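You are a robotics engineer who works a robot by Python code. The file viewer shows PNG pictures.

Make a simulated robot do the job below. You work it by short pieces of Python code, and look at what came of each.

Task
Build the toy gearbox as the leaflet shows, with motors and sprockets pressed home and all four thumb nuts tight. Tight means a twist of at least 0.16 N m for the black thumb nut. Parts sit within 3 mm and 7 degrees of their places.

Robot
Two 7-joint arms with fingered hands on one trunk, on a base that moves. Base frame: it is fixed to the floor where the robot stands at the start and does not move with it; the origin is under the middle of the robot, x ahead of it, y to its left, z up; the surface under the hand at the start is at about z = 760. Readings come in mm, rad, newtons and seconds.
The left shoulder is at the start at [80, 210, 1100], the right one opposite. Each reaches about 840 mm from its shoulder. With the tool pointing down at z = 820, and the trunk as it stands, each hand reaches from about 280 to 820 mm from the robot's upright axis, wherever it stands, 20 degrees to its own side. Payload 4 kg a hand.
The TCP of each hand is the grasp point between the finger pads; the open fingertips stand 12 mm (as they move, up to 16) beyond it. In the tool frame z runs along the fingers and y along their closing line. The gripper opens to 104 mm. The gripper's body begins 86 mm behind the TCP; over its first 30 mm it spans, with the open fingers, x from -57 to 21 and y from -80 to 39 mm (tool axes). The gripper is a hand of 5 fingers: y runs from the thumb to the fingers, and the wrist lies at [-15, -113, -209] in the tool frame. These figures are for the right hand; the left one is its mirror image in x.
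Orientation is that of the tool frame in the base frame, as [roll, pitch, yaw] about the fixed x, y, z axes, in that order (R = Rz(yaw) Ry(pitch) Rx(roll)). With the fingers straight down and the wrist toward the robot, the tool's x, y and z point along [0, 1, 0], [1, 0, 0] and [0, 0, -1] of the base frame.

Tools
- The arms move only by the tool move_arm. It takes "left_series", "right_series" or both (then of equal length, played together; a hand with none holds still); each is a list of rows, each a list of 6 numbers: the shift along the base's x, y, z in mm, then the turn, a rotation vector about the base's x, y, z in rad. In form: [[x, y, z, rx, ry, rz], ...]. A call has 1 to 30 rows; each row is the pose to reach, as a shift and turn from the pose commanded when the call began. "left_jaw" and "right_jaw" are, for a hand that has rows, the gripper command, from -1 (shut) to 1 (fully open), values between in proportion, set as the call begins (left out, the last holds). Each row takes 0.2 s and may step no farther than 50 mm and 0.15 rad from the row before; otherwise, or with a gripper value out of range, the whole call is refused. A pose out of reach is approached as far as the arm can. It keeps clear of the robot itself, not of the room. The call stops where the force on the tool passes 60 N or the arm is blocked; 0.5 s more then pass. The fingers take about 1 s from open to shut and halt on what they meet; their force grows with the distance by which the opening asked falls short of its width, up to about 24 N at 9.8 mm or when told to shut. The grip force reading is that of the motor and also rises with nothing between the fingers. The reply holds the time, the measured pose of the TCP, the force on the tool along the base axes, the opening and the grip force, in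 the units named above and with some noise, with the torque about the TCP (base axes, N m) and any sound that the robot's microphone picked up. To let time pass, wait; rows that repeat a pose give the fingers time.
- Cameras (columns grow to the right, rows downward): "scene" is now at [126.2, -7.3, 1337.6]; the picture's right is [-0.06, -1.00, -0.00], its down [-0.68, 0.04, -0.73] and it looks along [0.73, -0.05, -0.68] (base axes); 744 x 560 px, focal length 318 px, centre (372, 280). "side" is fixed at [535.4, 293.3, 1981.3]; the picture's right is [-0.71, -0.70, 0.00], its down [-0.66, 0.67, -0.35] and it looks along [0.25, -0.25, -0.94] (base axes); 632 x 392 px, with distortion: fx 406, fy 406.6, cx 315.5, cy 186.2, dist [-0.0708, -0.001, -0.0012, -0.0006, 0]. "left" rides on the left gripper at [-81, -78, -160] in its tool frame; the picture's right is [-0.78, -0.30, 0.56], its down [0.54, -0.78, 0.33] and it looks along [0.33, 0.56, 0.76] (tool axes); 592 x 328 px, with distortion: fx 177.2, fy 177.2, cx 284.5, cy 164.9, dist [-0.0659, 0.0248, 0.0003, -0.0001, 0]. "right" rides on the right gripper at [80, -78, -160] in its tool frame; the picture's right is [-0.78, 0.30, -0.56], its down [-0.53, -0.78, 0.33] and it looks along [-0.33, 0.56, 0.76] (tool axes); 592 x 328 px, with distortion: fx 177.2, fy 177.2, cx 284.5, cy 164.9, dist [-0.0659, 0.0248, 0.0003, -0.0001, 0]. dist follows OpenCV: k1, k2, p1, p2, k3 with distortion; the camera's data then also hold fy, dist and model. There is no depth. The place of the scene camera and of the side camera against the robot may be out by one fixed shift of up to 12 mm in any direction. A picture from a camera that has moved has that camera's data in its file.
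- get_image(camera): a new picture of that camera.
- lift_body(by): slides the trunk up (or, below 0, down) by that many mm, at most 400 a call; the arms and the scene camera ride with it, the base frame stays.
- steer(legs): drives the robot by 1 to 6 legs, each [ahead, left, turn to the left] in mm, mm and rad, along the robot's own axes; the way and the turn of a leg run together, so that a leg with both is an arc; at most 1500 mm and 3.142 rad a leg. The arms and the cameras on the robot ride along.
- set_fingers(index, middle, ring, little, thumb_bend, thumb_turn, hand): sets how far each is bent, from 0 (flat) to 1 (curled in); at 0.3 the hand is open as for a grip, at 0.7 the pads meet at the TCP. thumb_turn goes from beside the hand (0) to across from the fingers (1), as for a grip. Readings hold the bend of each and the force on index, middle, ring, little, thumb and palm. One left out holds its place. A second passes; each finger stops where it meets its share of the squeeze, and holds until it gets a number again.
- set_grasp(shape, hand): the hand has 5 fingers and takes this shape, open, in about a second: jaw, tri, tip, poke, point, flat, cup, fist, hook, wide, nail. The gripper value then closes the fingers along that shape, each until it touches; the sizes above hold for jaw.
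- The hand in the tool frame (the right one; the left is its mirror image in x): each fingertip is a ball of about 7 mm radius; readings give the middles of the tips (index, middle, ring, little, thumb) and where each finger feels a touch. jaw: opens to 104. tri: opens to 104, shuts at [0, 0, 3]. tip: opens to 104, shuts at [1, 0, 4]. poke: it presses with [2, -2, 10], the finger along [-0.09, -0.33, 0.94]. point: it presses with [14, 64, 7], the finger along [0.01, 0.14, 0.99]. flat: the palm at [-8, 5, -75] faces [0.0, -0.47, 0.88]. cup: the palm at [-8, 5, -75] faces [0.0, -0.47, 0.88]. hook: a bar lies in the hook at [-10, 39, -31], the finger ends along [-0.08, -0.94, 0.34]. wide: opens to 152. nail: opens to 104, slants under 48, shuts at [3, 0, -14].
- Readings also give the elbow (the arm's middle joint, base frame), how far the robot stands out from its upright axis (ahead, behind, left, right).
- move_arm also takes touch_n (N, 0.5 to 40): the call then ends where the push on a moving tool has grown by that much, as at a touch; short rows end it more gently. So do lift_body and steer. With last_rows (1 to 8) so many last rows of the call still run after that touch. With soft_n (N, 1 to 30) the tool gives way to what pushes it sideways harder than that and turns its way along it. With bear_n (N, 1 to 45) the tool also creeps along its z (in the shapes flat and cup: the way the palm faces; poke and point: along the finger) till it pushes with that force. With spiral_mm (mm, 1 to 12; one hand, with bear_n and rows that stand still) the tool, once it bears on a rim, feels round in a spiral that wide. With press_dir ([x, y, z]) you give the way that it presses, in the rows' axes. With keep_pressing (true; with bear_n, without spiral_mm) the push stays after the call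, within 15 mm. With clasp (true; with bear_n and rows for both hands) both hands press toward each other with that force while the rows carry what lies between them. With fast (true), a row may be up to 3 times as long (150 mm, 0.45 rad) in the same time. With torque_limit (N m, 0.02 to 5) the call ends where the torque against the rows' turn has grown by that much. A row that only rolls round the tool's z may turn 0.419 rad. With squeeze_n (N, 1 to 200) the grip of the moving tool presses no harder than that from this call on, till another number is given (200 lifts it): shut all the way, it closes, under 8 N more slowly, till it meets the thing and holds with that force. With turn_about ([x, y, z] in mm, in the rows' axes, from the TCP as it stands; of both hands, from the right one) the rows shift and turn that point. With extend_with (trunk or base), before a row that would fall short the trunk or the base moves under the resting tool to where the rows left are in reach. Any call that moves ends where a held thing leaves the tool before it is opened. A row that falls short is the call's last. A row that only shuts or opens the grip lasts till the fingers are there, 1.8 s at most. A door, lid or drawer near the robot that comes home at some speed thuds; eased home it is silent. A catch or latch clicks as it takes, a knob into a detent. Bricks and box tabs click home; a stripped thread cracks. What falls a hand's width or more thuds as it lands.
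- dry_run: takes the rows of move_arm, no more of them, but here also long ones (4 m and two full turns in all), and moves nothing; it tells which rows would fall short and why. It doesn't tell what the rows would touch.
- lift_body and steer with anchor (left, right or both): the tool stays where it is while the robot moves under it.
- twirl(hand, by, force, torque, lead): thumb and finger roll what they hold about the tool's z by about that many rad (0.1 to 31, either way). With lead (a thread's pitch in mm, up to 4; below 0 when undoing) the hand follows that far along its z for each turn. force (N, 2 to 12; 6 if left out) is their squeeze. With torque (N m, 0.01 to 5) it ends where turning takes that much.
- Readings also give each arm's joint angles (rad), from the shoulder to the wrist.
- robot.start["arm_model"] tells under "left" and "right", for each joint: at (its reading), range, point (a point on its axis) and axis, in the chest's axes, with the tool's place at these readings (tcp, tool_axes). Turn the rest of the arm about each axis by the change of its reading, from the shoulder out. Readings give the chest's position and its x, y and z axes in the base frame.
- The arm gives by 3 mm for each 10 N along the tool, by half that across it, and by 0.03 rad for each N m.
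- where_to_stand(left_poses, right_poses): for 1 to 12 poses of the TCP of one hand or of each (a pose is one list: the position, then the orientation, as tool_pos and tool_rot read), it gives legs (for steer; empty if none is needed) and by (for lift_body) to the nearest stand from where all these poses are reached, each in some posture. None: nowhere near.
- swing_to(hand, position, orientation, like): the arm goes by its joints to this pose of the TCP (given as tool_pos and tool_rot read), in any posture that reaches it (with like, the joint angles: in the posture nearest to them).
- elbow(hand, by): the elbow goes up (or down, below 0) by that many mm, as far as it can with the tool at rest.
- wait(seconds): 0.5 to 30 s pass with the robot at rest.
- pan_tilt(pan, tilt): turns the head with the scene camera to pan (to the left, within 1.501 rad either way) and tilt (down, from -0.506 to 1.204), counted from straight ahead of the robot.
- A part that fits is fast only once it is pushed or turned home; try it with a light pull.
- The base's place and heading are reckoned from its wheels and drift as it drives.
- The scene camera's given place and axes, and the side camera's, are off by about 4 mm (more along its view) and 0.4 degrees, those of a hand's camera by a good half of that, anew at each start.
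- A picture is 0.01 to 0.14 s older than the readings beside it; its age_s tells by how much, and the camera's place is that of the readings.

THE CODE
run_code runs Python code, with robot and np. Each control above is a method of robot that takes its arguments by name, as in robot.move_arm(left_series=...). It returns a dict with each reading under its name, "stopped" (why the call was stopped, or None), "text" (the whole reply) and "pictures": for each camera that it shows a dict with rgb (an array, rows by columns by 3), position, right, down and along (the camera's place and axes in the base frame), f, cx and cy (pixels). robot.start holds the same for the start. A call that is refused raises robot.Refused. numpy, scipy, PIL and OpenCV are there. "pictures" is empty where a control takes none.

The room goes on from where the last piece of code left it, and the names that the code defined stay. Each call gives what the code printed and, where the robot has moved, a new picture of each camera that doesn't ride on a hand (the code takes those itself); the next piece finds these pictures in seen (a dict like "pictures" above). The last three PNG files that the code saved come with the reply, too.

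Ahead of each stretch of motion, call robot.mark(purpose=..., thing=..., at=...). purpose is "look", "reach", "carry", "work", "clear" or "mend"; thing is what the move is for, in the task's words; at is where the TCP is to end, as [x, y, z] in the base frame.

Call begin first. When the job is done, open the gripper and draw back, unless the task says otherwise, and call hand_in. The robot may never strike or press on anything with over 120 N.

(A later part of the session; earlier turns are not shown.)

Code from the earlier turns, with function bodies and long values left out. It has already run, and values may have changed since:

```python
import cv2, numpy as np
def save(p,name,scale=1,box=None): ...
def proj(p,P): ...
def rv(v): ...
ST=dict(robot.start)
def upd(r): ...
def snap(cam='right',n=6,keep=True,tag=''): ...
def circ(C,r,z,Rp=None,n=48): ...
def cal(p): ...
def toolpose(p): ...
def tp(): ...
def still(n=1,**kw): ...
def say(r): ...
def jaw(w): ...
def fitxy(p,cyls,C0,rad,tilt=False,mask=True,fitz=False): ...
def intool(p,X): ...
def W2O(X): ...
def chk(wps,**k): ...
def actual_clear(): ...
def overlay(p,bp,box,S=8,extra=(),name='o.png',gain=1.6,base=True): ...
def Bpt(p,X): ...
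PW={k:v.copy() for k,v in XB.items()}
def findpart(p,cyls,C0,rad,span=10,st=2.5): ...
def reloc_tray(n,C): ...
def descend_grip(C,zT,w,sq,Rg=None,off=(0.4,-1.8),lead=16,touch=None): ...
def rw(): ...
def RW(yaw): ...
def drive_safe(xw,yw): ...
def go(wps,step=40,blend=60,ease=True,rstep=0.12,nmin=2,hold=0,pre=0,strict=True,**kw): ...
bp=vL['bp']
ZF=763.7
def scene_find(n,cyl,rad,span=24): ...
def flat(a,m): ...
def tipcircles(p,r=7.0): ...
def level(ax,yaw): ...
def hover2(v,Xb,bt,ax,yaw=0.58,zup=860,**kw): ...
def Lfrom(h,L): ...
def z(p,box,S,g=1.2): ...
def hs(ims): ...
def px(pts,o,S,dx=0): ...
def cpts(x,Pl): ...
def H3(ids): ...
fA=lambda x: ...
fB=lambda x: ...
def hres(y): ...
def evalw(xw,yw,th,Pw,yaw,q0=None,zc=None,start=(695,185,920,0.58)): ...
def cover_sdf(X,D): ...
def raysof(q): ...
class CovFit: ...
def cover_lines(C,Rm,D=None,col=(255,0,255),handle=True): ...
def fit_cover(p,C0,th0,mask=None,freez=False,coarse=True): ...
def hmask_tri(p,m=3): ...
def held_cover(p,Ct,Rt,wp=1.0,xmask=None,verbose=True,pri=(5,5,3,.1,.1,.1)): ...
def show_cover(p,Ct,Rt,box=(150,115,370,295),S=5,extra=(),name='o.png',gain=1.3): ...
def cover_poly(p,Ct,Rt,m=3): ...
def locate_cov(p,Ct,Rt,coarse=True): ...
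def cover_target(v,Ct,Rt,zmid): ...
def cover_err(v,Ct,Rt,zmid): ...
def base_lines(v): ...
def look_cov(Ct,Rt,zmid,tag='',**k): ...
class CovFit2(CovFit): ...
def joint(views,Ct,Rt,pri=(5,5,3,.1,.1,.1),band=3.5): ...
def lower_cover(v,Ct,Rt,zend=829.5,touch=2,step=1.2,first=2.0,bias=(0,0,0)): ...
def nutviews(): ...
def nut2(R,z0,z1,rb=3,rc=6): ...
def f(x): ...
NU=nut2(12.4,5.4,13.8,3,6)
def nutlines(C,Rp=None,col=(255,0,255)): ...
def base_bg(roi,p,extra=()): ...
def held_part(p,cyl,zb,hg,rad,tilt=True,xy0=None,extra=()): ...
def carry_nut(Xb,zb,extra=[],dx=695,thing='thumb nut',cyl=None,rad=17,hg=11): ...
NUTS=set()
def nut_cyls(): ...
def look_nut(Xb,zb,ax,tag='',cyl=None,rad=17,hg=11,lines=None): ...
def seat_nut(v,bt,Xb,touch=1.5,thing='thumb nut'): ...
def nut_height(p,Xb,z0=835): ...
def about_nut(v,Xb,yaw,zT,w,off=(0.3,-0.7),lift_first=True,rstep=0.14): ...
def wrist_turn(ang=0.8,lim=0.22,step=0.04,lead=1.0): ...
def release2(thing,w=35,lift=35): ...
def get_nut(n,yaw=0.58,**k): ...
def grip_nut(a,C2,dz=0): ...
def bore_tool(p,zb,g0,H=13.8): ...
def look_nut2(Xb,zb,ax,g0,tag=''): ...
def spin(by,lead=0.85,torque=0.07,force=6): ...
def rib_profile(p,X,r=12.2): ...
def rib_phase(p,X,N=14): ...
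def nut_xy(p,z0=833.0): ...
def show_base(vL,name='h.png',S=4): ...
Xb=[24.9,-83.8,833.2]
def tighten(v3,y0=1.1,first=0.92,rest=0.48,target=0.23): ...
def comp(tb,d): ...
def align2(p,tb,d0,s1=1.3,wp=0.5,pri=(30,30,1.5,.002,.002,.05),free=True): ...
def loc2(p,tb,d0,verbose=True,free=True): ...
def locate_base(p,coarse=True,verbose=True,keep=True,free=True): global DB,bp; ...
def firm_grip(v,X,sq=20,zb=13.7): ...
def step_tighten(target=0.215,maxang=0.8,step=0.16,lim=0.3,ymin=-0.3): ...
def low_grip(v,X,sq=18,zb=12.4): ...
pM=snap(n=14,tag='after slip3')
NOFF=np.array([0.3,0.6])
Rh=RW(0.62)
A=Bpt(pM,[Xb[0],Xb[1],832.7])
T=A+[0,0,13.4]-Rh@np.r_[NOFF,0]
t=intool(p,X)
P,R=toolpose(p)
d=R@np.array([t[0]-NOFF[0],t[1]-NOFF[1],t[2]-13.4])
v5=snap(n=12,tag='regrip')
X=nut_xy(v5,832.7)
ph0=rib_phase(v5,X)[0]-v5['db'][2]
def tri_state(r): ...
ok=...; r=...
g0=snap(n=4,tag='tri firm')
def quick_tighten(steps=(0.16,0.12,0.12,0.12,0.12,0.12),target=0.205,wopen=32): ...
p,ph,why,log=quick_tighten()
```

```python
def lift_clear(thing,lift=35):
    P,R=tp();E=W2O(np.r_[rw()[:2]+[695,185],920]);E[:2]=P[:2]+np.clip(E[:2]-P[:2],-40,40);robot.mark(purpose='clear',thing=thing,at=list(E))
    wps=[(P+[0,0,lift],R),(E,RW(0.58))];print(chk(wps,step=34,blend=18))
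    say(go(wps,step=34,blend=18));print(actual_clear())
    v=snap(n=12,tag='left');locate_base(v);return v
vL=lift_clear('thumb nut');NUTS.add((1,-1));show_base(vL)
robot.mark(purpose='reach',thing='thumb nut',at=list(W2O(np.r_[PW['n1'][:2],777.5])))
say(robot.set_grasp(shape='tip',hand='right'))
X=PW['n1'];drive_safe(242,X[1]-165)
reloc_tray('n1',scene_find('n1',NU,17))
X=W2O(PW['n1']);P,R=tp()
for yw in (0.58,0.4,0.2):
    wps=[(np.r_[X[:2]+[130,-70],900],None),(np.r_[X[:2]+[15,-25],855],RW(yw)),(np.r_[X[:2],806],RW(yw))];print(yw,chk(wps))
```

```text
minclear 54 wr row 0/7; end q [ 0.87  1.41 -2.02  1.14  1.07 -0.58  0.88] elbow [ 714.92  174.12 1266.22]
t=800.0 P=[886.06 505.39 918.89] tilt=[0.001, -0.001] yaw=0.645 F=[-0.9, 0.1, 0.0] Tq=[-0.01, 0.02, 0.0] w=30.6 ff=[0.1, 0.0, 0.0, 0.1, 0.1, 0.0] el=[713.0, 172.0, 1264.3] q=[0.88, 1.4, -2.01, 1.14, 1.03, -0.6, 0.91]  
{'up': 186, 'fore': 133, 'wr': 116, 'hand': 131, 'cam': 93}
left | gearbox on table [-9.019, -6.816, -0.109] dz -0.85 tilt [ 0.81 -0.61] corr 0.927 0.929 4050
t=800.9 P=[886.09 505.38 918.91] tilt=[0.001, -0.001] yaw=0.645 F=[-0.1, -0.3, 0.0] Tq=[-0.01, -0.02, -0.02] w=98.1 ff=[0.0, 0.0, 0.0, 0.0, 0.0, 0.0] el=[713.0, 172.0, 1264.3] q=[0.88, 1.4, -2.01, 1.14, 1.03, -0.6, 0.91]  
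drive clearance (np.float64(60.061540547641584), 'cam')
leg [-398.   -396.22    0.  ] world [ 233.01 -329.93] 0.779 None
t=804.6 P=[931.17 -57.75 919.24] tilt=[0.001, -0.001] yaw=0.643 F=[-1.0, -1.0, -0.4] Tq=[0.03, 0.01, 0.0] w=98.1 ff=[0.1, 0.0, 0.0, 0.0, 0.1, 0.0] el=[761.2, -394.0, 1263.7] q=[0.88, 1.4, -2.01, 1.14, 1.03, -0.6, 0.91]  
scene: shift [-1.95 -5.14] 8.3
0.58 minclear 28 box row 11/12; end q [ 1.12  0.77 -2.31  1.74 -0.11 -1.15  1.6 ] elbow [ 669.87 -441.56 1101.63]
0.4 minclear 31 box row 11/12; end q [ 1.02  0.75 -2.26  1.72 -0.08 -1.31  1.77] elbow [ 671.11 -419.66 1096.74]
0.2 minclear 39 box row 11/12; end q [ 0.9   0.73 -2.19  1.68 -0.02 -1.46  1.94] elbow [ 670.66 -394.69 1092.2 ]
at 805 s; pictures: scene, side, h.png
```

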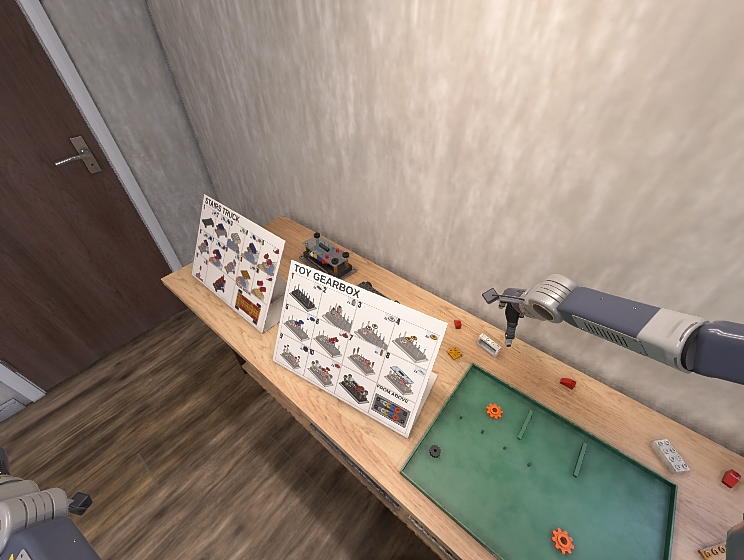

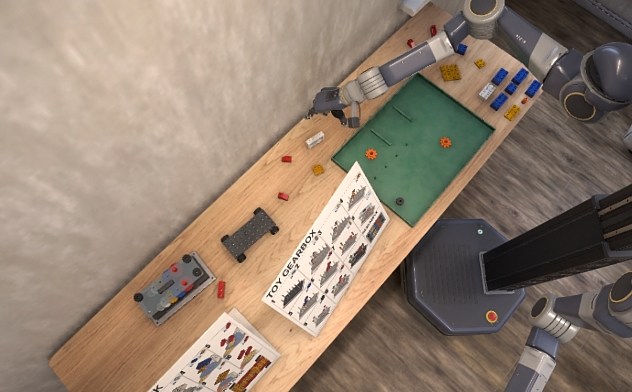

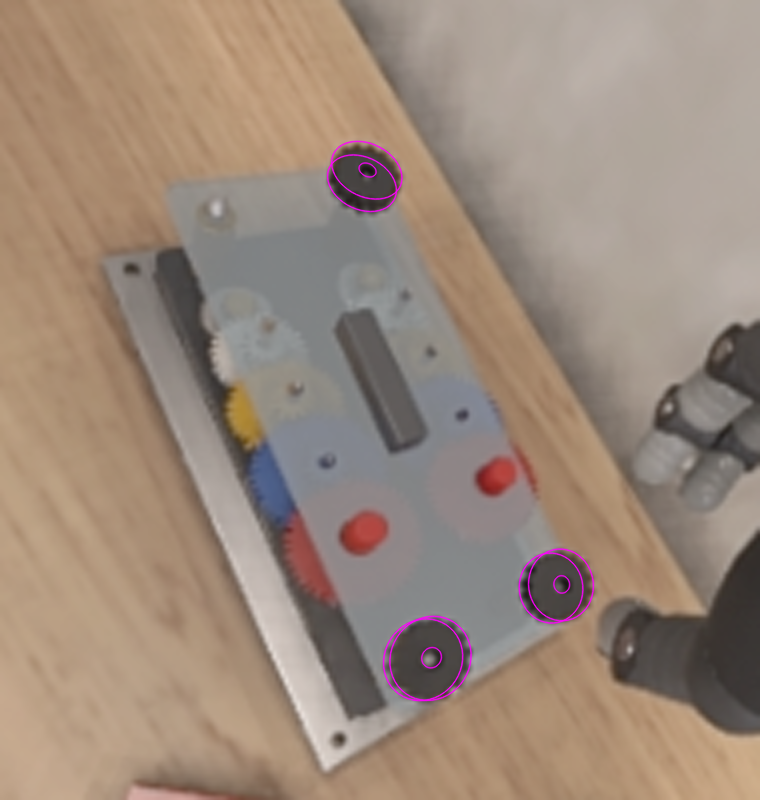

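```python
yw=0.35
wps=[(np.r_[X[:2]+[130,-70],900],None),(np.r_[X[:2]+[15,-25],855],RW(yw)),(np.r_[X[:2],806],RW(yw))];print(chk(wps))
say(go(wps,right_jaw=jaw(35)));print(actual_clear())
v=snap(n=10,tag='n1 hover');C,_,e,it=findpart(v,NU,np.r_[X[:2],ZF],17,span=7.5);print('hand:',C,C[:2]-X[:2],round(e,1));reloc_tray('n1',C)
assert np.linalg.norm(C[:2]-X[:2])<8
a=descend_grip(C,777.8,35,10,off=(0.8,-0.8),lead=16)
C2,_,e,it2=fitxy(a,NU,C,17);print('in tool',intool(a,C2),e)
overlay(a,bp,(245,165,320,240),7,tipcircles(a)+nutlines(C2),gain=1.7,base=False);save(v['rgb'],'h.png',2)
```

```text
minclear 33 box row 11/12; end q [ 0.99  0.75 -2.25  1.71 -0.07 -1.35  1.82] elbow [ 671.19 -413.39 1095.51]
t=807.9 P=[ 619.4  -101.99  807.68] tilt=[-0.0, 0.0] yaw=0.439 F=[-0.5, -0.1, 0.1] Tq=[0.01, -0.02, -0.02] w=37.1 ff=[0.1, 0.1, 0.0, 0.1, 0.1, 0.0] el=[673.8, -414.8, 1098.2] q=[0.99, 0.75, -2.25, 1.72, -0.07, -1.36, 1.82]  
{'up': 370, 'fore': 196, 'wr': 179, 'hand': 64, 'cam': 152}
hand: [ 619.95 -102.78  763.7 ] [-0.47 -0.53] 3.6
t=809.1 P=[ 622.48 -103.3   776.94] tilt=[-0.001, -0.0] yaw=0.440 F=[-0.3, -0.3, 0.2] Tq=[0.0, 0.01, 0.0] w=37.1 ff=[0.0, 0.0, 0.1, 0.0, 0.1, 0.0] el=[668.7, -412.0, 1086.0] q=[0.98, 0.72, -2.27, 1.62, -0.1, -1.28, 1.85]  
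[0.2, 24.9, 3.6] [0.0, -25.6, 2.9] part in tool [ 1.55 -2.06 13.24]
in tool [-0.13 -0.94 13.24] 4.501681048673139
at 809 s; pictures: scene, side, o.png, h.png
```

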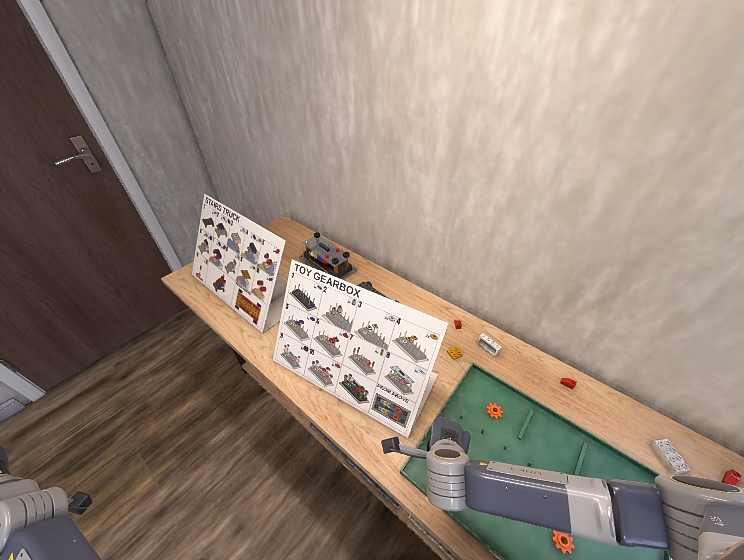

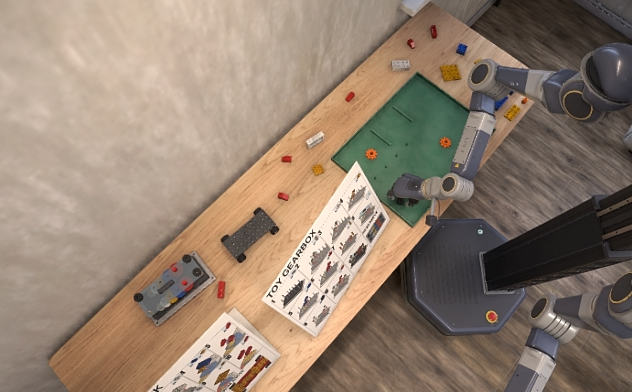

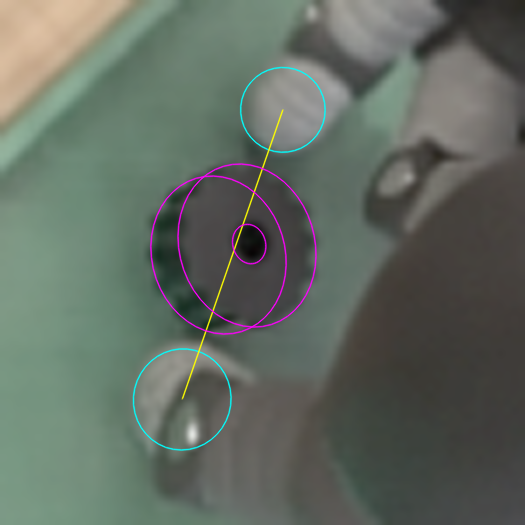

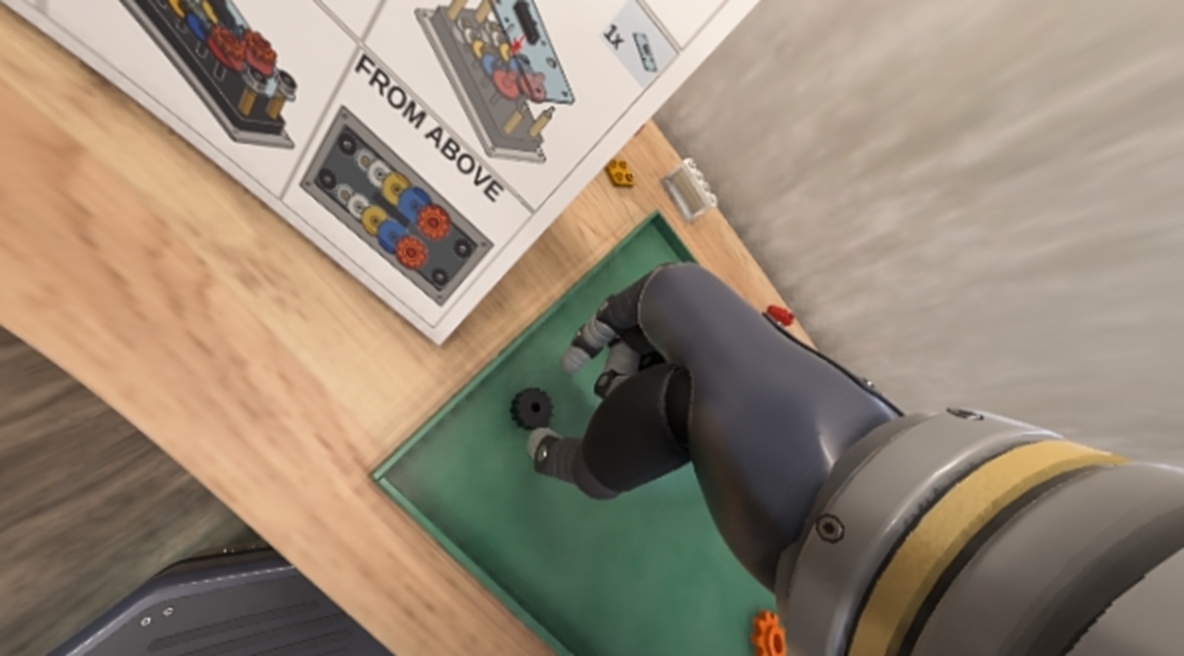

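```python
za=intool(a,C2)[2]
h,bN=grip_nut(a,C2,dz=0.4);ZN=0.5*(bN[2]+za+0.4);print(ZN)
assert min(ST['right_finger forces'][0],ST['right_finger forces'][4])>1.5
Xb=[-24.9,83.8,833.2]
P,R=tp()
v0,v,r0,r1=carry_nut(Xb,ZN,dx=695,extra=[(P+[40,-50,90],RW(0.4)),(P+[190,-55,125],RW(0.58))])
save(hs([z(p,(258,183,294,219),8,2.2) for p in (a,h,v0,v)]),'o.png')
top=bore_tool(v,ZN,r1[0][:2]);print([bore_tool(p,ZN,top[:2]) for p in (h,v0,v)])
axN=np.array([0,0.025,-1.]);bt=top-axN*13.8
Xs=Bpt(v,[Xb[0],Xb[1],833.2]);uv=proj(cal(v),Xs)[0].astype(int)
overlay(v,bp,(uv[0]-35,uv[1]-35,uv[0]+45,uv[1]+35),9,[(circ(Xs,3,z_),(0,255,0)) for z_ in (0,6)]+[(circ(Xs,6.55,-3),(255,0,255))]+nutlines(Bpt(v,[24.9,83.8,832.7])),base=False,gain=1.5,name='h.png')
T=Bpt(v,[Xb[0],Xb[1],847]);print(chk([(T+[0,0,25],RW(0.58)),(T,level(axN,0.58))],blend=10))
```

```text
shift [ 0.14 -0.63  0.4 ]
t=811.0 P=[ 622.46 -103.56  777.28] tilt=[-0.0, 0.0] yaw=0.440 F=[-0.5, -0.5, 0.1] Tq=[-0.01, 0.0, -0.01] w=20.7 ff=[6.7, 0.0, 0.0, 0.0, 6.8, 0.0] el=[663.9, -411.8, 1089.6] q=[0.98, 0.72, -2.28, 1.62, -0.11, -1.28, 1.85]  
[0.4, 16.7, 3.9] [0.1, -18.0, 3.2] sep 34.7 [[0.0, 11.4, 4.5], None, None, None, [0.3, -12.5, 3.2]]
no tilt [ 0.03  0.52 13.58] 2.998698665590293
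13.612752583542154
minclear 34 box row 0/13; end q [ 0.8   1.48 -2.18  1.12  1.14 -0.48  0.98] elbow [ 760.86 -369.33 1293.33]
t=815.0 P=[925.69 -52.59 913.23] tilt=[0.0, -0.0] yaw=0.662 F=[-0.2, -0.3, 0.4] Tq=[0.01, 0.02, -0.03] w=20.7 ff=[6.6, 0.0, 0.0, 0.1, 6.5, 0.0] el=[762.4, -374.4, 1291.0] q=[0.82, 1.47, -2.16, 1.13, 1.09, -0.5, 1.0]  
[0.4, 16.7, 3.9] [0.1, -18.0, 3.2] [[-0.2, 12.1, 4.5], None, None, None, [-0.4, -12.0, 3.3]]
held: grip pt [0.42 0.02 2.61] tips mid [ 0.25 -0.65  3.55] bottom [ 1.19 -0.46 13.58] axis tool [-0.071, 0.043, -0.997] rms 8.5
drive clearance (np.float64(49.96068126283562), 'cam')
leg [516.21 519.91   0.  ] world [238.54 406.34] 0.796 None
t=819.5 P=[858.48 686.2  912.38] tilt=[0.0, -0.002] yaw=0.678 F=[-0.3, 0.2, -0.7] Tq=[0.02, 0.04, 0.02] w=23.0 ff=[6.6, 0.0, 0.0, 0.0, 6.5, 0.0] el=[702.8, 365.3, 1290.3] q=[0.82, 1.47, -2.16, 1.13, 1.09, -0.5, 1.0]  
[1.5, 17.3, 4.4] [0.7, -18.0, 2.6] [[2.0, 11.8, 4.1], None, None, None, [1.4, -11.9, 2.1]]
base thumb nut | gearbox on table [-9.278, -7.605, -0.104] dz -0.2 tilt [ 1.03 -1.25] corr 0.911 0.971 2955
held: grip pt [0.87 0.57 2.61] tips mid [ 1.1  -0.35  3.5 ] bottom [ 0.96  0.08 13.6 ] axis tool [-0.008, 0.045, -0.999] rms 7.5
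[array([-0.22,  0.81, -0.19]), array([ 0.12,  0.56, -0.19]), array([ 0.48,  0.8 , -0.19])]
minclear 34 wr row 3/4; end q [ 0.86  1.28 -2.17  1.11  0.72 -0.46  1.24] elbow [ 691.44  353.15 1235.68]
at 819 s; pictures: scene, side, o.png, h.png
```

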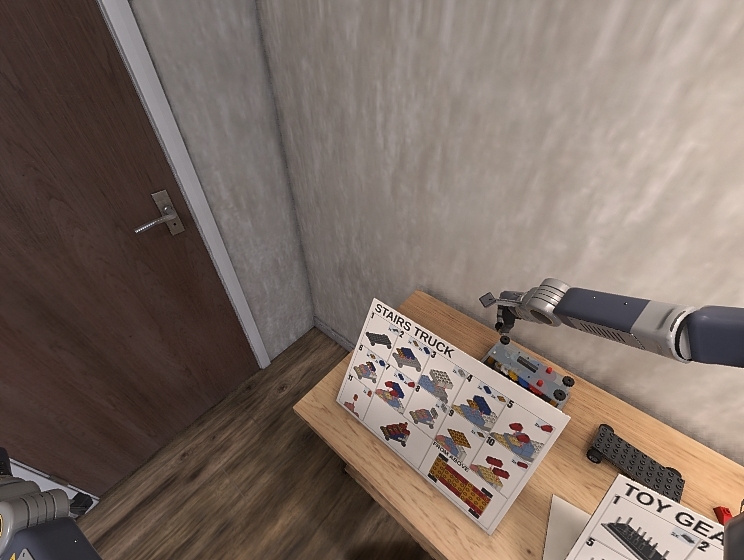

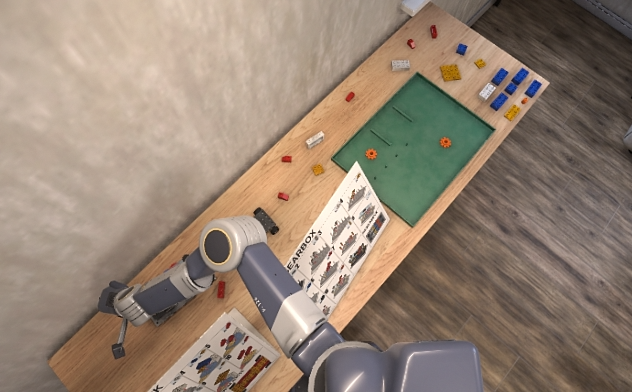

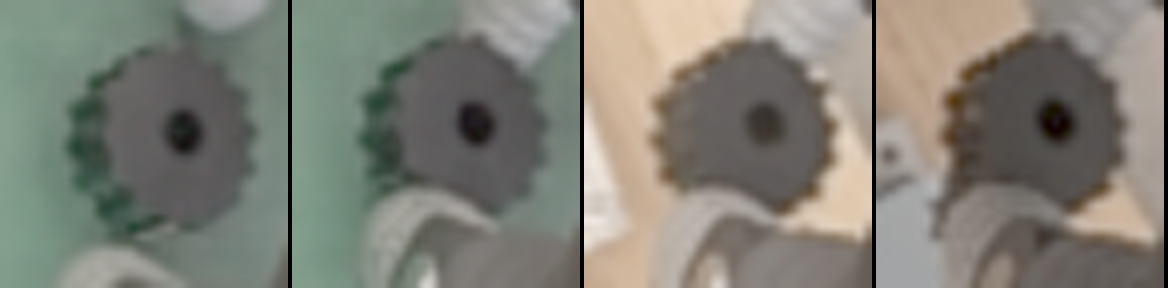

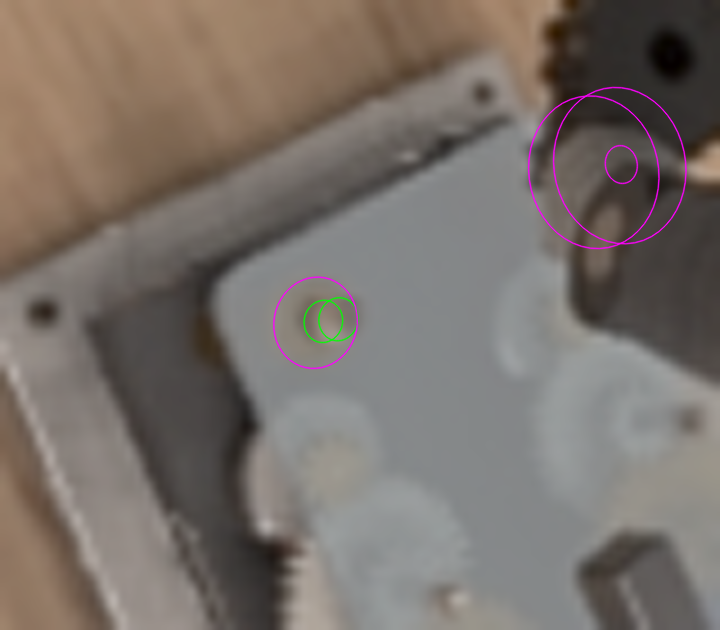

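```python
hover2(v,[Xb[0],Xb[1],844.5],bt,axN,yaw=0.62,zup=862)
v,bt=look_nut2([Xb[0],Xb[1],839.5],ZN,axN,top[:2],'nut hover')
```

```text
minclear 40 wr row 4/5; end q [ 0.87  1.32 -2.18  1.14  0.78 -0.44  1.17] elbow [ 693.61  348.39 1245.7 ]
t=820.8 P=[837.62 668.22 857.77] tilt=[0.018, 0.021] yaw=0.702 F=[0.6, 0.5, 0.3] Tq=[-0.03, 0.0, 0.0] w=23.0 ff=[6.5, 0.0, 0.0, 0.1, 6.6, 0.0] el=[691.6, 346.5, 1247.6] q=[0.88, 1.31, -2.17, 1.15, 0.75, -0.45, 1.19]  
{'up': 169, 'fore': 56, 'wr': 39, 'hand': 59, 'cam': 44}
nut hover | gearbox on table [-9.82, -7.66, -0.106] dz -0.21 tilt [ 1.27 -0.07] corr 0.902 0.976 3075
held: grip pt [0.97 0.38 2.63] tips mid [ 1.1  -0.35  3.5 ] bottom [ 0.93  0.08 13.63] axis tool [0.004, 0.027, -1.0] rms 5.7
bore [ 0.45  0.77 -0.19] outline [ 0.98  0.45 -0.17]
target - part [ 0.15  0.21 -4.78]
at 821 s; pictures: scene, side, h.png
```

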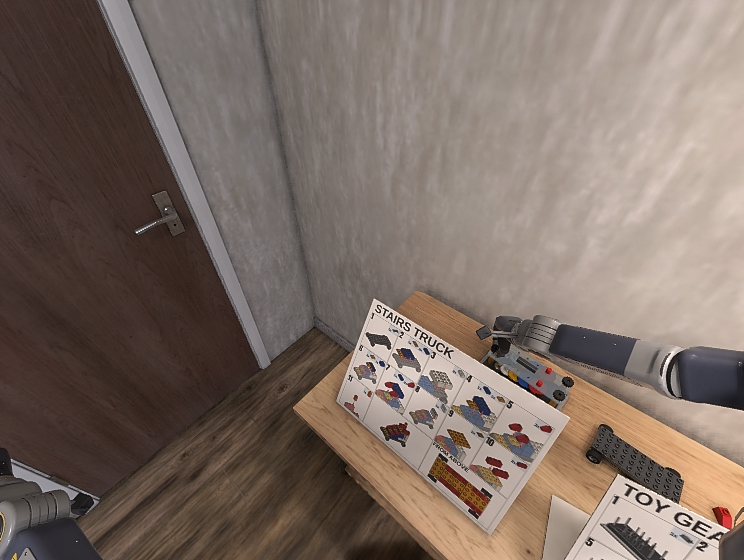

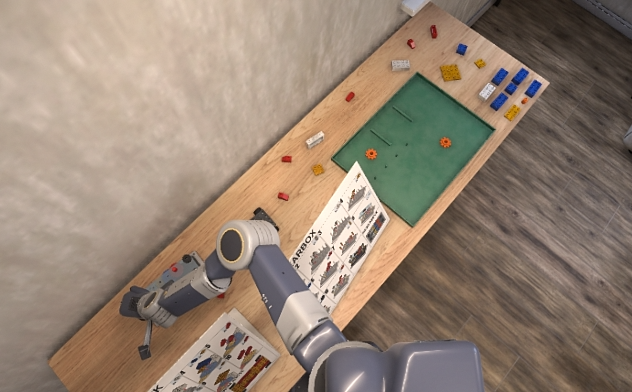

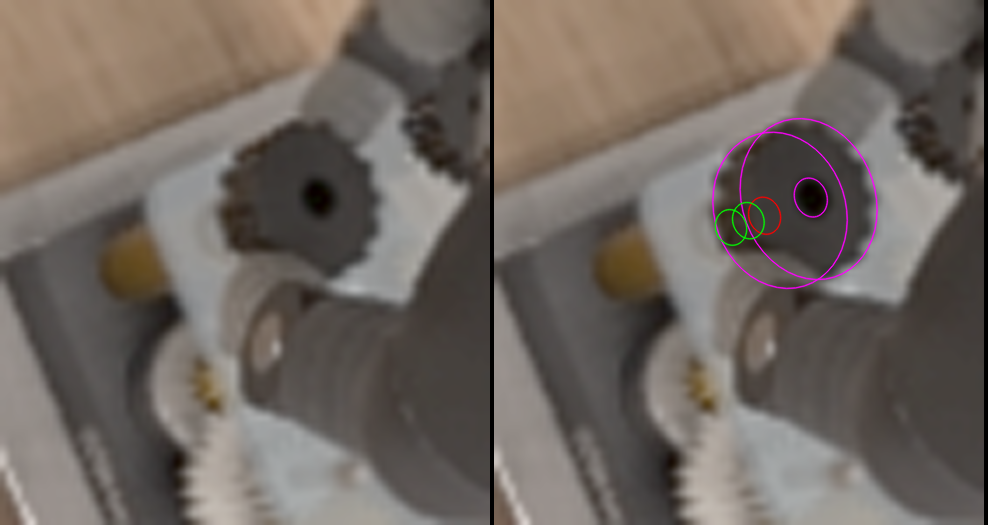

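```python
v2=seat_nut(v,bt,Xb);Xn=nut_height(v2,Xb)
save(hs([z(p,(245,175,305,235),6,2) for p in (v,v2)]),'h.png')
zb_=Xn[2]-v2['bx'][2];P,R=toolpose(v2);zk=(P+R@bt)[2]-v2['bx'][2];print(zb_,zk)
if 835<zb_<838 and 835<zk<837.8: v3,X,r=spin(22,torque=0.07)
```

```text
d [ 0.15  0.21 -4.78]
t=824.0 P=[837.51 667.29 852.34] tilt=[0.019, 0.019] yaw=0.702 F=[1.2, 0.7, -0.2] Tq=[0.05, 0.0, -0.03] w=23.0 ff=[6.9, 0.0, 0.1, 0.1, 5.9, 0.0] el=[692.4, 343.6, 1240.1] q=[0.87, 1.29, -2.17, 1.12, 0.74, -0.44, 1.19] STOP:stopped in row 13 (right hand): the force on the tool changed by as much as was asked; the commanded pose now lies on the row's line, as far along as the tool got stopped in row 13 (right hand): the force on the tool changed by as much as was asked; the commanded pose now lies on the row's line, as far along as the tool got
nut on | gearbox on table [-9.891, -7.504, -0.107] dz 1.34 tilt [0.3  0.39] corr 0.908 0.978 3028
axis err / bottom z [ -1.27   0.58 837.38] [[0.4, 12.7, 4.8], None, None, None, [-0.1, -11.3, 1.4]]
nut bottom z if on axis 838.76 7.1
 free xy [0.09 0.1 ] 7.0
838.7912800936796 837.4150094568425
at 824 s; pictures: scene, side, h.png
```

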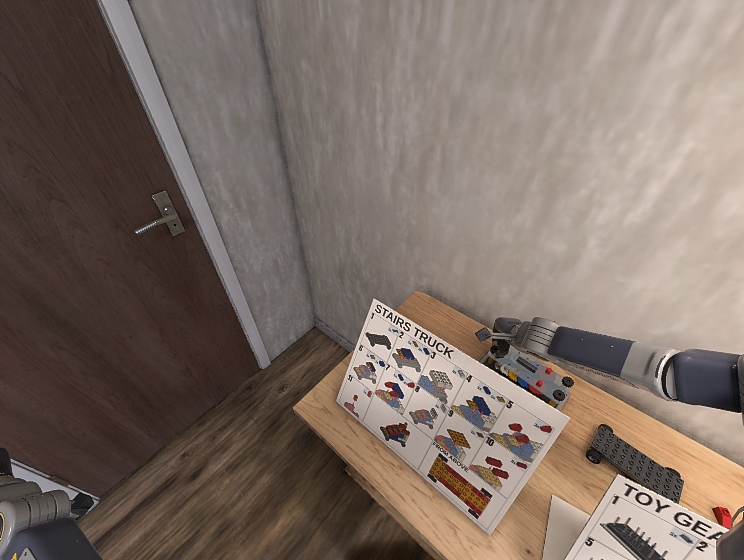

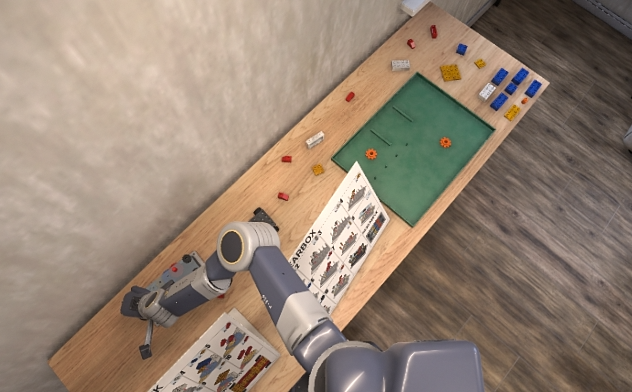

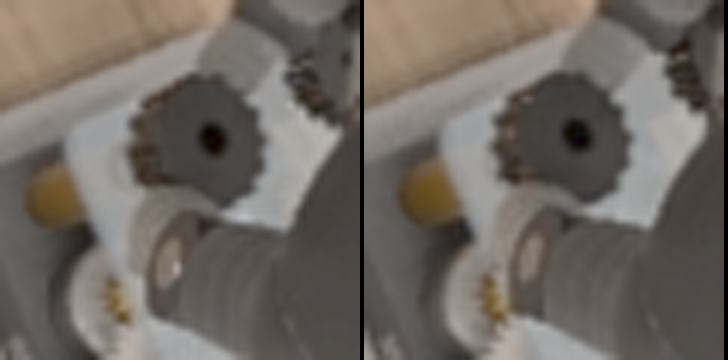

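```python
P,R=tp();robot.mark(purpose='carry',thing='thumb nut',at=list(P+[-0.6,0.3,-2]))
r=say(robot.move_arm(right_series=[[-0.6,0.3,-z_,0,0,0] for z_ in np.arange(0.3,4.3,0.5)],touch_n=3))
v2b=snap(n=12,tag='nut on');locate_base(v2b,False);P,R=toolpose(v2b);print('axis err / bottom z',(Bpt(v2b,[Xb[0],Xb[1],0])-(P+R@bt))*[1,1,-1],r.get('right_touch'));Xn=nut_height(v2b,Xb)
save(hs([z(p,(245,175,305,235),7,2) for p in (v,v2,v2b)]),'h.png')
```

```text
t=825.8 P=[838.27 668.18 848.85] tilt=[0.02, 0.019] yaw=0.703 F=[2.8, 0.3, -0.2] Tq=[-0.03, -0.01, -0.01] w=22.2 ff=[6.9, 0.0, 0.0, 0.0, 4.2, 0.0] el=[692.7, 345.9, 1236.7] q=[0.87, 1.29, -2.16, 1.12, 0.73, -0.44, 1.19] STOP:stopped in row 6 (right hand): the force on the tool changed by as much as was asked; the commanded pose now lies on the row's line, as far along as the tool got stopped in row 6 (right hand): the force on the tool changed by as much as was asked; the commanded pose now lies on the row's line, as far along as the tool got
nut on | gearbox on table [-9.884, -7.439, -0.106] dz -0.17 tilt [-0.4  -0.32] corr 0.905 0.977 3003
axis err / bottom z [ -0.16  -0.6  835.47] [[-0.4, 13.2, 3.7], None, None, None, [1.0, -10.8, 1.8]]
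nut bottom z if on axis 837.4 6.8
 free xy [0. 0.] 6.8
at 826 s; pictures: scene, side, h.png
```

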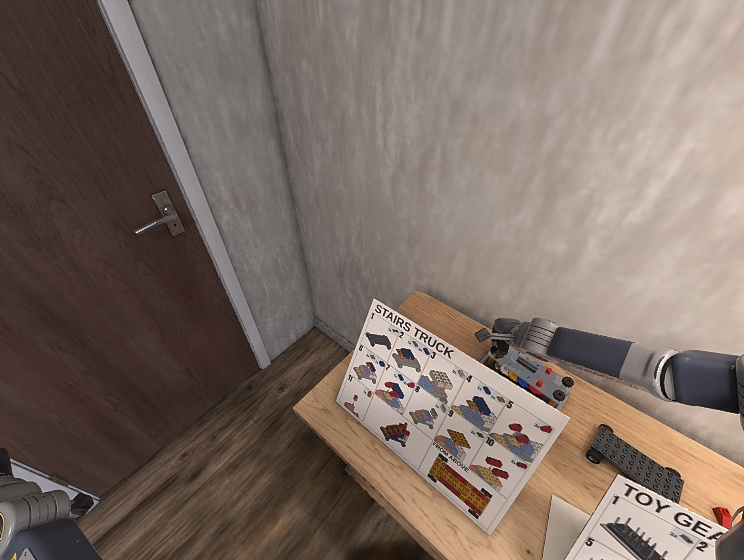

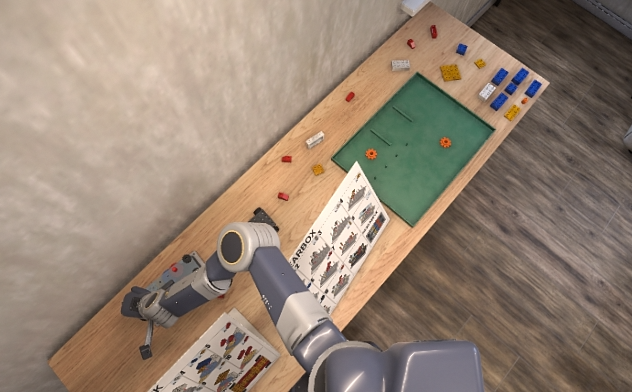

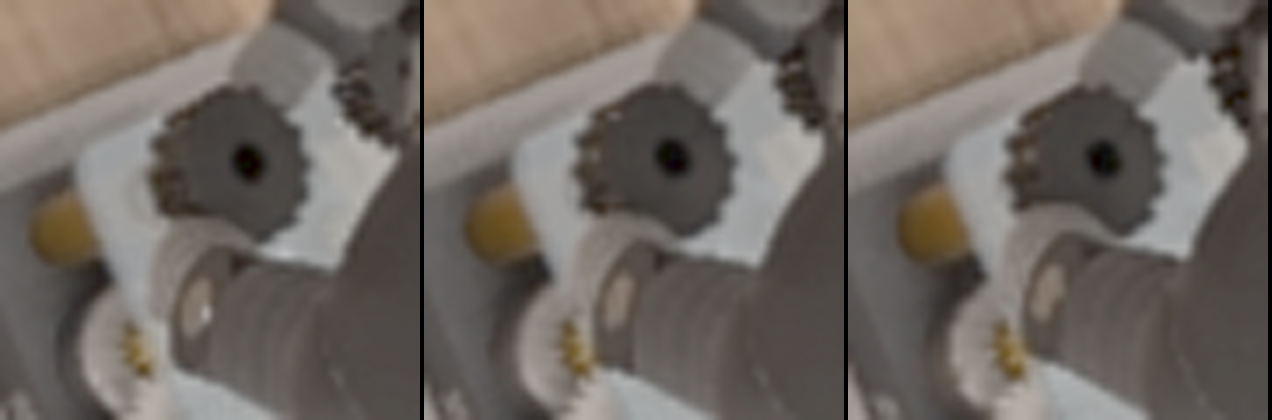

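```python
v3,X,r=spin(22,torque=0.07,lead=0.7)
P,R=tp()
for yw in (1.3,1.1,0.9,0.4,0.3): print(yw,chk([(np.r_[P[:2],846],RW(yw))]))
```

```text
t=891.4 P=[835.98 669.   846.7 ] tilt=[0.018, 0.02] yaw=0.279 F=[0.4, 0.2, -0.6] Tq=[0.02, 0.01, 0.01] w=34.8 ff=[0.0, 0.1, 0.0, 0.0, 0.0, 0.0] el=[678.5, 358.6, 1196.2] q=[0.82, 1.16, -1.96, 1.11, 0.54, -0.84, 1.52] STOP:the twist at the wrist rose to the torque asked for fingers rolled: 20.036 | strokes: 27 | stopped: the twist at the wrist rose to the torque asked for
the twist at the wrist rose to the torque asked for [-0.6, 23.2, 4.3] [-0.3, -24.3, 2.8] None [0.08, 0.31, -0.11]
twirl | gearbox on table [-9.565, -7.635, -0.105] dz -0.24 tilt [-0.88 -0.56] corr 0.879 0.918 3402
nut bottom z if on axis 832.83 11.7
 free xy [0.44 0.47] 10.7
nut in tool [-1.38 -0.05 14.21]
1.3 minclear 16 wr row 0/12; end q [ 0.9   1.14 -1.84  0.8   1.98 -0.58 -0.9 ] elbow [ 674.42  336.25 1191.33]
1.1 minclear 16 wr row 0/10; end q [ 0.9   1.22 -2.04  0.92  1.89 -0.38 -0.47] elbow [ 684.6   336.92 1217.76]
0.9 minclear 16 wr row 0/8; end q [ 0.82  1.35 -2.3   1.    1.56 -0.2   0.29] elbow [ 695.83  363.55 1258.47]
0.4 minclear 16 wr row 0/4; end q [ 0.85  1.19 -2.02  1.09  0.66 -0.67  1.29] elbow [ 682.5   351.56 1209.28]
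0.3 minclear 16 wr row 0/3; end q [ 0.83  1.17 -1.99  1.09  0.62 -0.75  1.38] elbow [ 680.57  356.97 1203.78]
at 891 s; pictures: scene, side, o.png
```

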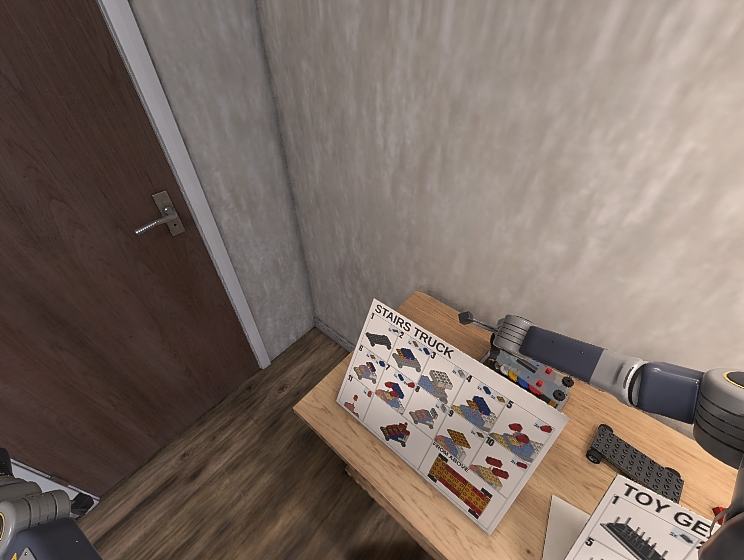

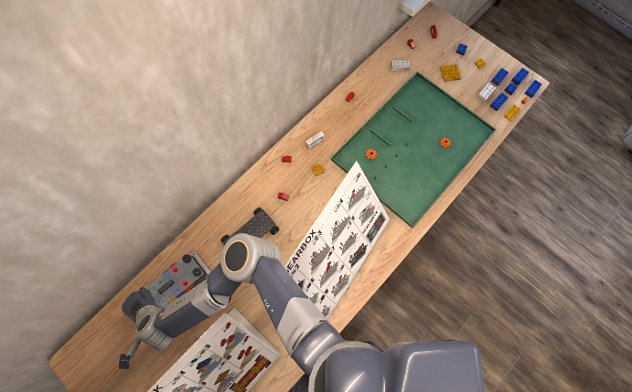

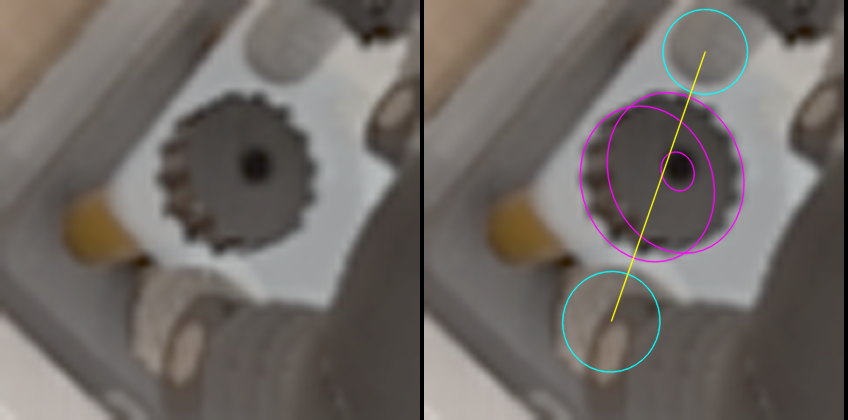

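```python
def tri_down(p,yaw,shape=False,zup=23,w=33):
    Rh=RW(yaw);A=Bpt(p,[Xb[0],Xb[1],832.7]);T=A+[0,0,13.4]-Rh@np.r_[NOFF,0];P,R=tp()
    robot.mark(purpose='work',thing='thumb nut',at=list(T))
    wps=[(np.r_[P[:2],max(P[2]+1,T[2]+zup-3)],R),(T+[0,0,zup],Rh)];s=chk(wps,step=20,blend=4);print(s)
    say(go(wps,step=20,blend=4,rstep=0.13));print(actual_clear())
    if shape: say(robot.set_grasp(shape='tri',hand='right'));upd(robot.move_arm(right_series=[[0,0,-1,0,0,0],[0,0,-2,0,0,0],[0,0,-3,0,0,0]],right_jaw=jaw(w),squeeze_n=10))
    p=snap(n=10,tag='tri above');locate_base(p,False);X=nut_xy(p,832.7);t=intool(p,X);print('nut in tool',t,X-Bpt(p,[Xb[0],Xb[1],832.7]),ST['right_fingertips'][0],ST['right_fingertips'][4])
    assert np.linalg.norm(t[:2]-NOFF)<5 and ST['right_fingertips'][4][1]>-30
    P,R=toolpose(p);d=R@np.array([t[0]-NOFF[0],t[1]-NOFF[1],t[2]-13.1])
    say(robot.move_arm(right_series=[[float(d[0]),float(d[1]),float(d[2]*s),0,0,0] for s in (0.2,0.5,0.75,0.92,1)],touch_n=3))
    return tri_look()
def tri_look():
    v5=snap(n=12,tag='regrip');locate_base(v5,False);X=nut_xy(v5,832.7);ph0=rib_phase(v5,X)[0]-v5['db'][2];print('nut in tool',intool(v5,X),'phase',round(ph0,3),X-Bpt(v5,[Xb[0],Xb[1],832.7]),actual_clear())
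    save(hs([z(v5,(240,165,315,240),6,2),overlay(v5,bp,(240,165,315,240),6,nutlines(X)+tipcircles(v5),name=None,base=False,gain=2)]),'o.png');return v5,X,ph0
NOFF=np.array([0.3,0.9])
T=Bpt(v3,[Xb[0],Xb[1],846]);P,R=tp()
print(chk([(P+[0,0,22],R),(T+[0,0,23],RW(1.25)),(T,RW(1.25))],step=20,blend=4))
v5,X,ph0=tri_down(v3,1.25,shape=True)
```

```text
minclear 17 wr row 0/13; end q [ 0.91  1.14 -1.86  0.83  1.94 -0.54 -0.81] elbow [ 674.78  332.99 1192.86]
minclear 17 wr row 0/12; end q [ 0.94  1.2  -1.89  0.91  1.92 -0.55 -0.73] elbow [ 680.77  324.79 1210.33]
t=894.0 P=[837.33 668.76 871.29] tilt=[0.002, 0.004] yaw=1.338 F=[-0.2, -0.6, 0.3] Tq=[0.01, 0.0, -0.01] w=35.0 ff=[0.1, 0.0, 0.1, 0.0, 0.0, 0.0] el=[678.9, 319.4, 1205.6] q=[0.96, 1.18, -1.84, 0.92, 1.85, -0.57, -0.71]  
{'up': 126, 'fore': 98, 'wr': 108, 'hand': 127, 'cam': 56}
t=894.9 P=[837.48 668.97 871.46] tilt=[0.002, 0.004] yaw=1.337 F=[-0.9, -0.9, 0.0] Tq=[0.03, 0.01, 0.0] w=96.1 ff=[0.1, 0.0, 0.0, 0.0, 0.0, 0.1] el=[678.9, 319.4, 1205.6] q=[0.96, 1.18, -1.84, 0.92, 1.85, -0.56, -0.71]  
tri above | gearbox on table [-9.387, -7.146, -0.106] dz 0.14 tilt [0.85 0.11] corr 0.932 0.963 2891
nut in tool [-0.02  1.14 33.73] [ 0.24 -0.05  0.  ] [8.0, 24.8, 4.2] [-0.5, -25.6, 2.0]
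t=897.8 P=[838.03 669.53 846.55] tilt=[-0.002, 0.003] yaw=1.337 F=[0.6, 0.9, -0.1] Tq=[0.0, -0.01, -0.04] w=34.1 ff=[0.1, 0.0, 0.0, 0.0, 0.1, 0.0] el=[673.7, 329.7, 1183.3] q=[0.93, 1.12, -1.8, 0.84, 1.86, -0.56, -0.79]  
regrip | gearbox on table [-9.331, -7.402, -0.105] dz 0.21 tilt [0.34 0.3 ] corr 0.932 0.953 2783
nut in tool [-0.09  1.19 13.61] phase 0.185 [0.45 0.12 0.  ] {'up': 107, 'fore': 81, 'wr': 101, 'hand': 121, 'cam': 57}
at 898 s; pictures: scene, side, o.png
```

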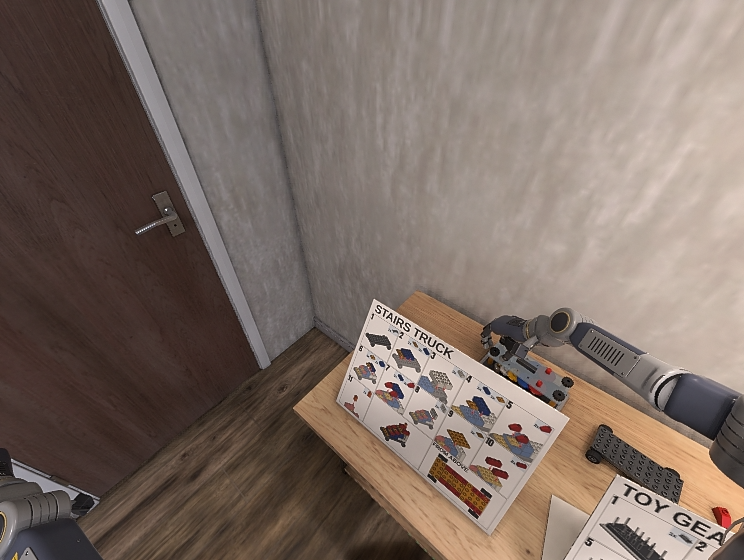

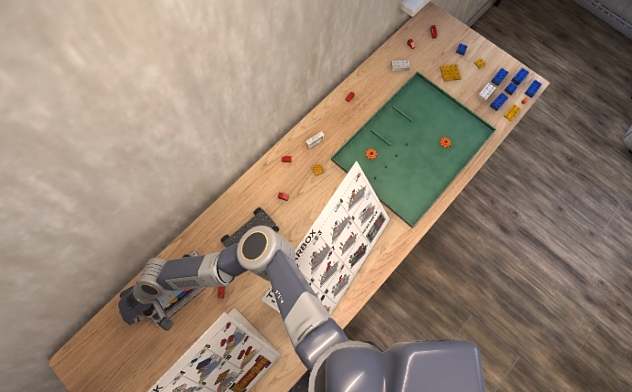

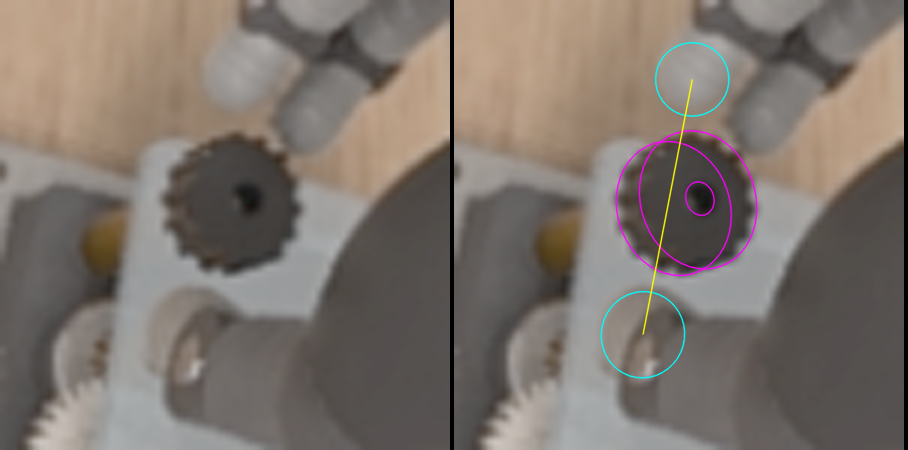

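```python
def tri_grip(dz=-0.5):
    r=say(robot.move_arm(right_series=[[0,0,dz,0,0,0]]*4,right_jaw=-1,squeeze_n=7.5));ok=tri_state(r)
    if ok: r=say(still(2,right_jaw=-1,squeeze_n=20));ok=tri_state(r)
    if not ok: say(still(1,right_jaw=jaw(33)))
    return ok
def dphase(ph,ph0,guess=-0.2): per=2*np.pi/14;return round((ph-ph0-guess+per/2)%per-per/2+guess,2)
if tri_grip():
    p,ph,why,log=quick_tighten(steps=(0.32,0.16,0.12,0.12,0.12));print('nut turned',dphase(ph,ph0,-0.4),actual_clear())
```

```text
t=899.9 P=[838.58 669.02 845.57] tilt=[-0.0, 0.002] yaw=1.337 F=[-0.1, 0.8, 0.2] Tq=[0.03, 0.0, 0.0] w=20.1 ff=[2.0, 3.2, 0.0, 0.0, 4.4, 0.0] el=[673.7, 329.7, 1183.3] q=[0.93, 1.12, -1.8, 0.84, 1.86, -0.56, -0.79]  
   tips [9.2, 15.6, 3.7] [-9.1, 16.0, 4.7] [-0.9, -16.9, 1.4] touch [5.7, 12.3, 4.2] [-5.3, 12.6, 3.8] [1.1, -11.0, 2.0] meanF [0.26, 0.94, 0.36]
t=900.8 P=[838.57 668.77 845.56] tilt=[-0.001, 0.002] yaw=1.337 F=[0.2, -0.2, 0.8] Tq=[0.02, 0.01, 0.01] w=16.9 ff=[8.3, 8.4, 0.1, 0.0, 16.9, 0.1] el=[673.7, 329.7, 1183.3] q=[0.93, 1.12, -1.8, 0.84, 1.86, -0.56, -0.79]  
   tips [9.0, 15.2, 3.9] [-9.7, 15.0, 3.4] [-0.2, -16.0, 2.3] touch [8.1, 10.2, 3.9] [-7.2, 10.4, 4.1] [0.8, -10.6, 3.4] meanF [0.49, 1.01, 0.21]
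t=902.0 wrist -0.32 Tq [0.04, 0.03, 0.18] F [-2.3, 1.9, -0.4] ff 10.0,11.0,18.7 
   tips [8.5, 14.5, 4.6] [-8.1, 16.5, 4.9] [-3.9, -16.0, 2.2] touch [5.9, 10.7, 3.3] [-7.4, 12.5, 4.3] [-3.0, -11.2, 2.4] meanF None
t=902.8 wrist -0.48 Tq [0.0, -0.05, 0.21] F [-1.2, 2.7, -0.3] ff 11.1,11.1,17.0 
   tips [8.5, 14.5, 4.6] [-8.1, 16.5, 4.9] [-2.3, -16.1, 1.4] touch [5.9, 11.8, 4.1] [-7.5, 11.4, 4.1] [-3.2, -10.7, 2.1] meanF None
t=903.6 wrist -0.60 Tq [0.04, -0.03, 0.24] F [-0.6, 2.2, -0.2] ff 11.6,11.4,17.3 
   tips [9.8, 14.9, 3.8] [-7.1, 16.3, 3.5] [-0.8, -15.6, 2.3] touch [7.4, 10.6, 4.5] [-6.3, 11.8, 3.7] [0.4, -11.4, 1.8] meanF None
t=905.1 P=[839.07 667.41 845.23] tilt=[-0.002, 0.004] yaw=0.733 F=[-0.1, 0.6, -0.8] Tq=[-0.01, 0.02, 0.04] w=33.6 ff=[0.0, 0.0, 0.0, 0.0, 0.1, 0.0] el=[686.7, 338.0, 1219.6] q=[0.9, 1.21, -2.04, 1.08, 0.84, -0.47, 0.92]  
open | gearbox on table [-9.762, -7.502, -0.106] dz 0.03 tilt [ 0.57 -0.13] corr 0.925 0.975 2996
tight phase -0.067 nut in tool [ 0.71  0.59 12.45]
nut turned -0.25 {'up': 138, 'fore': 55, 'wr': 42, 'hand': 62, 'cam': 47}
at 905 s; pictures: scene, side, o.png
```

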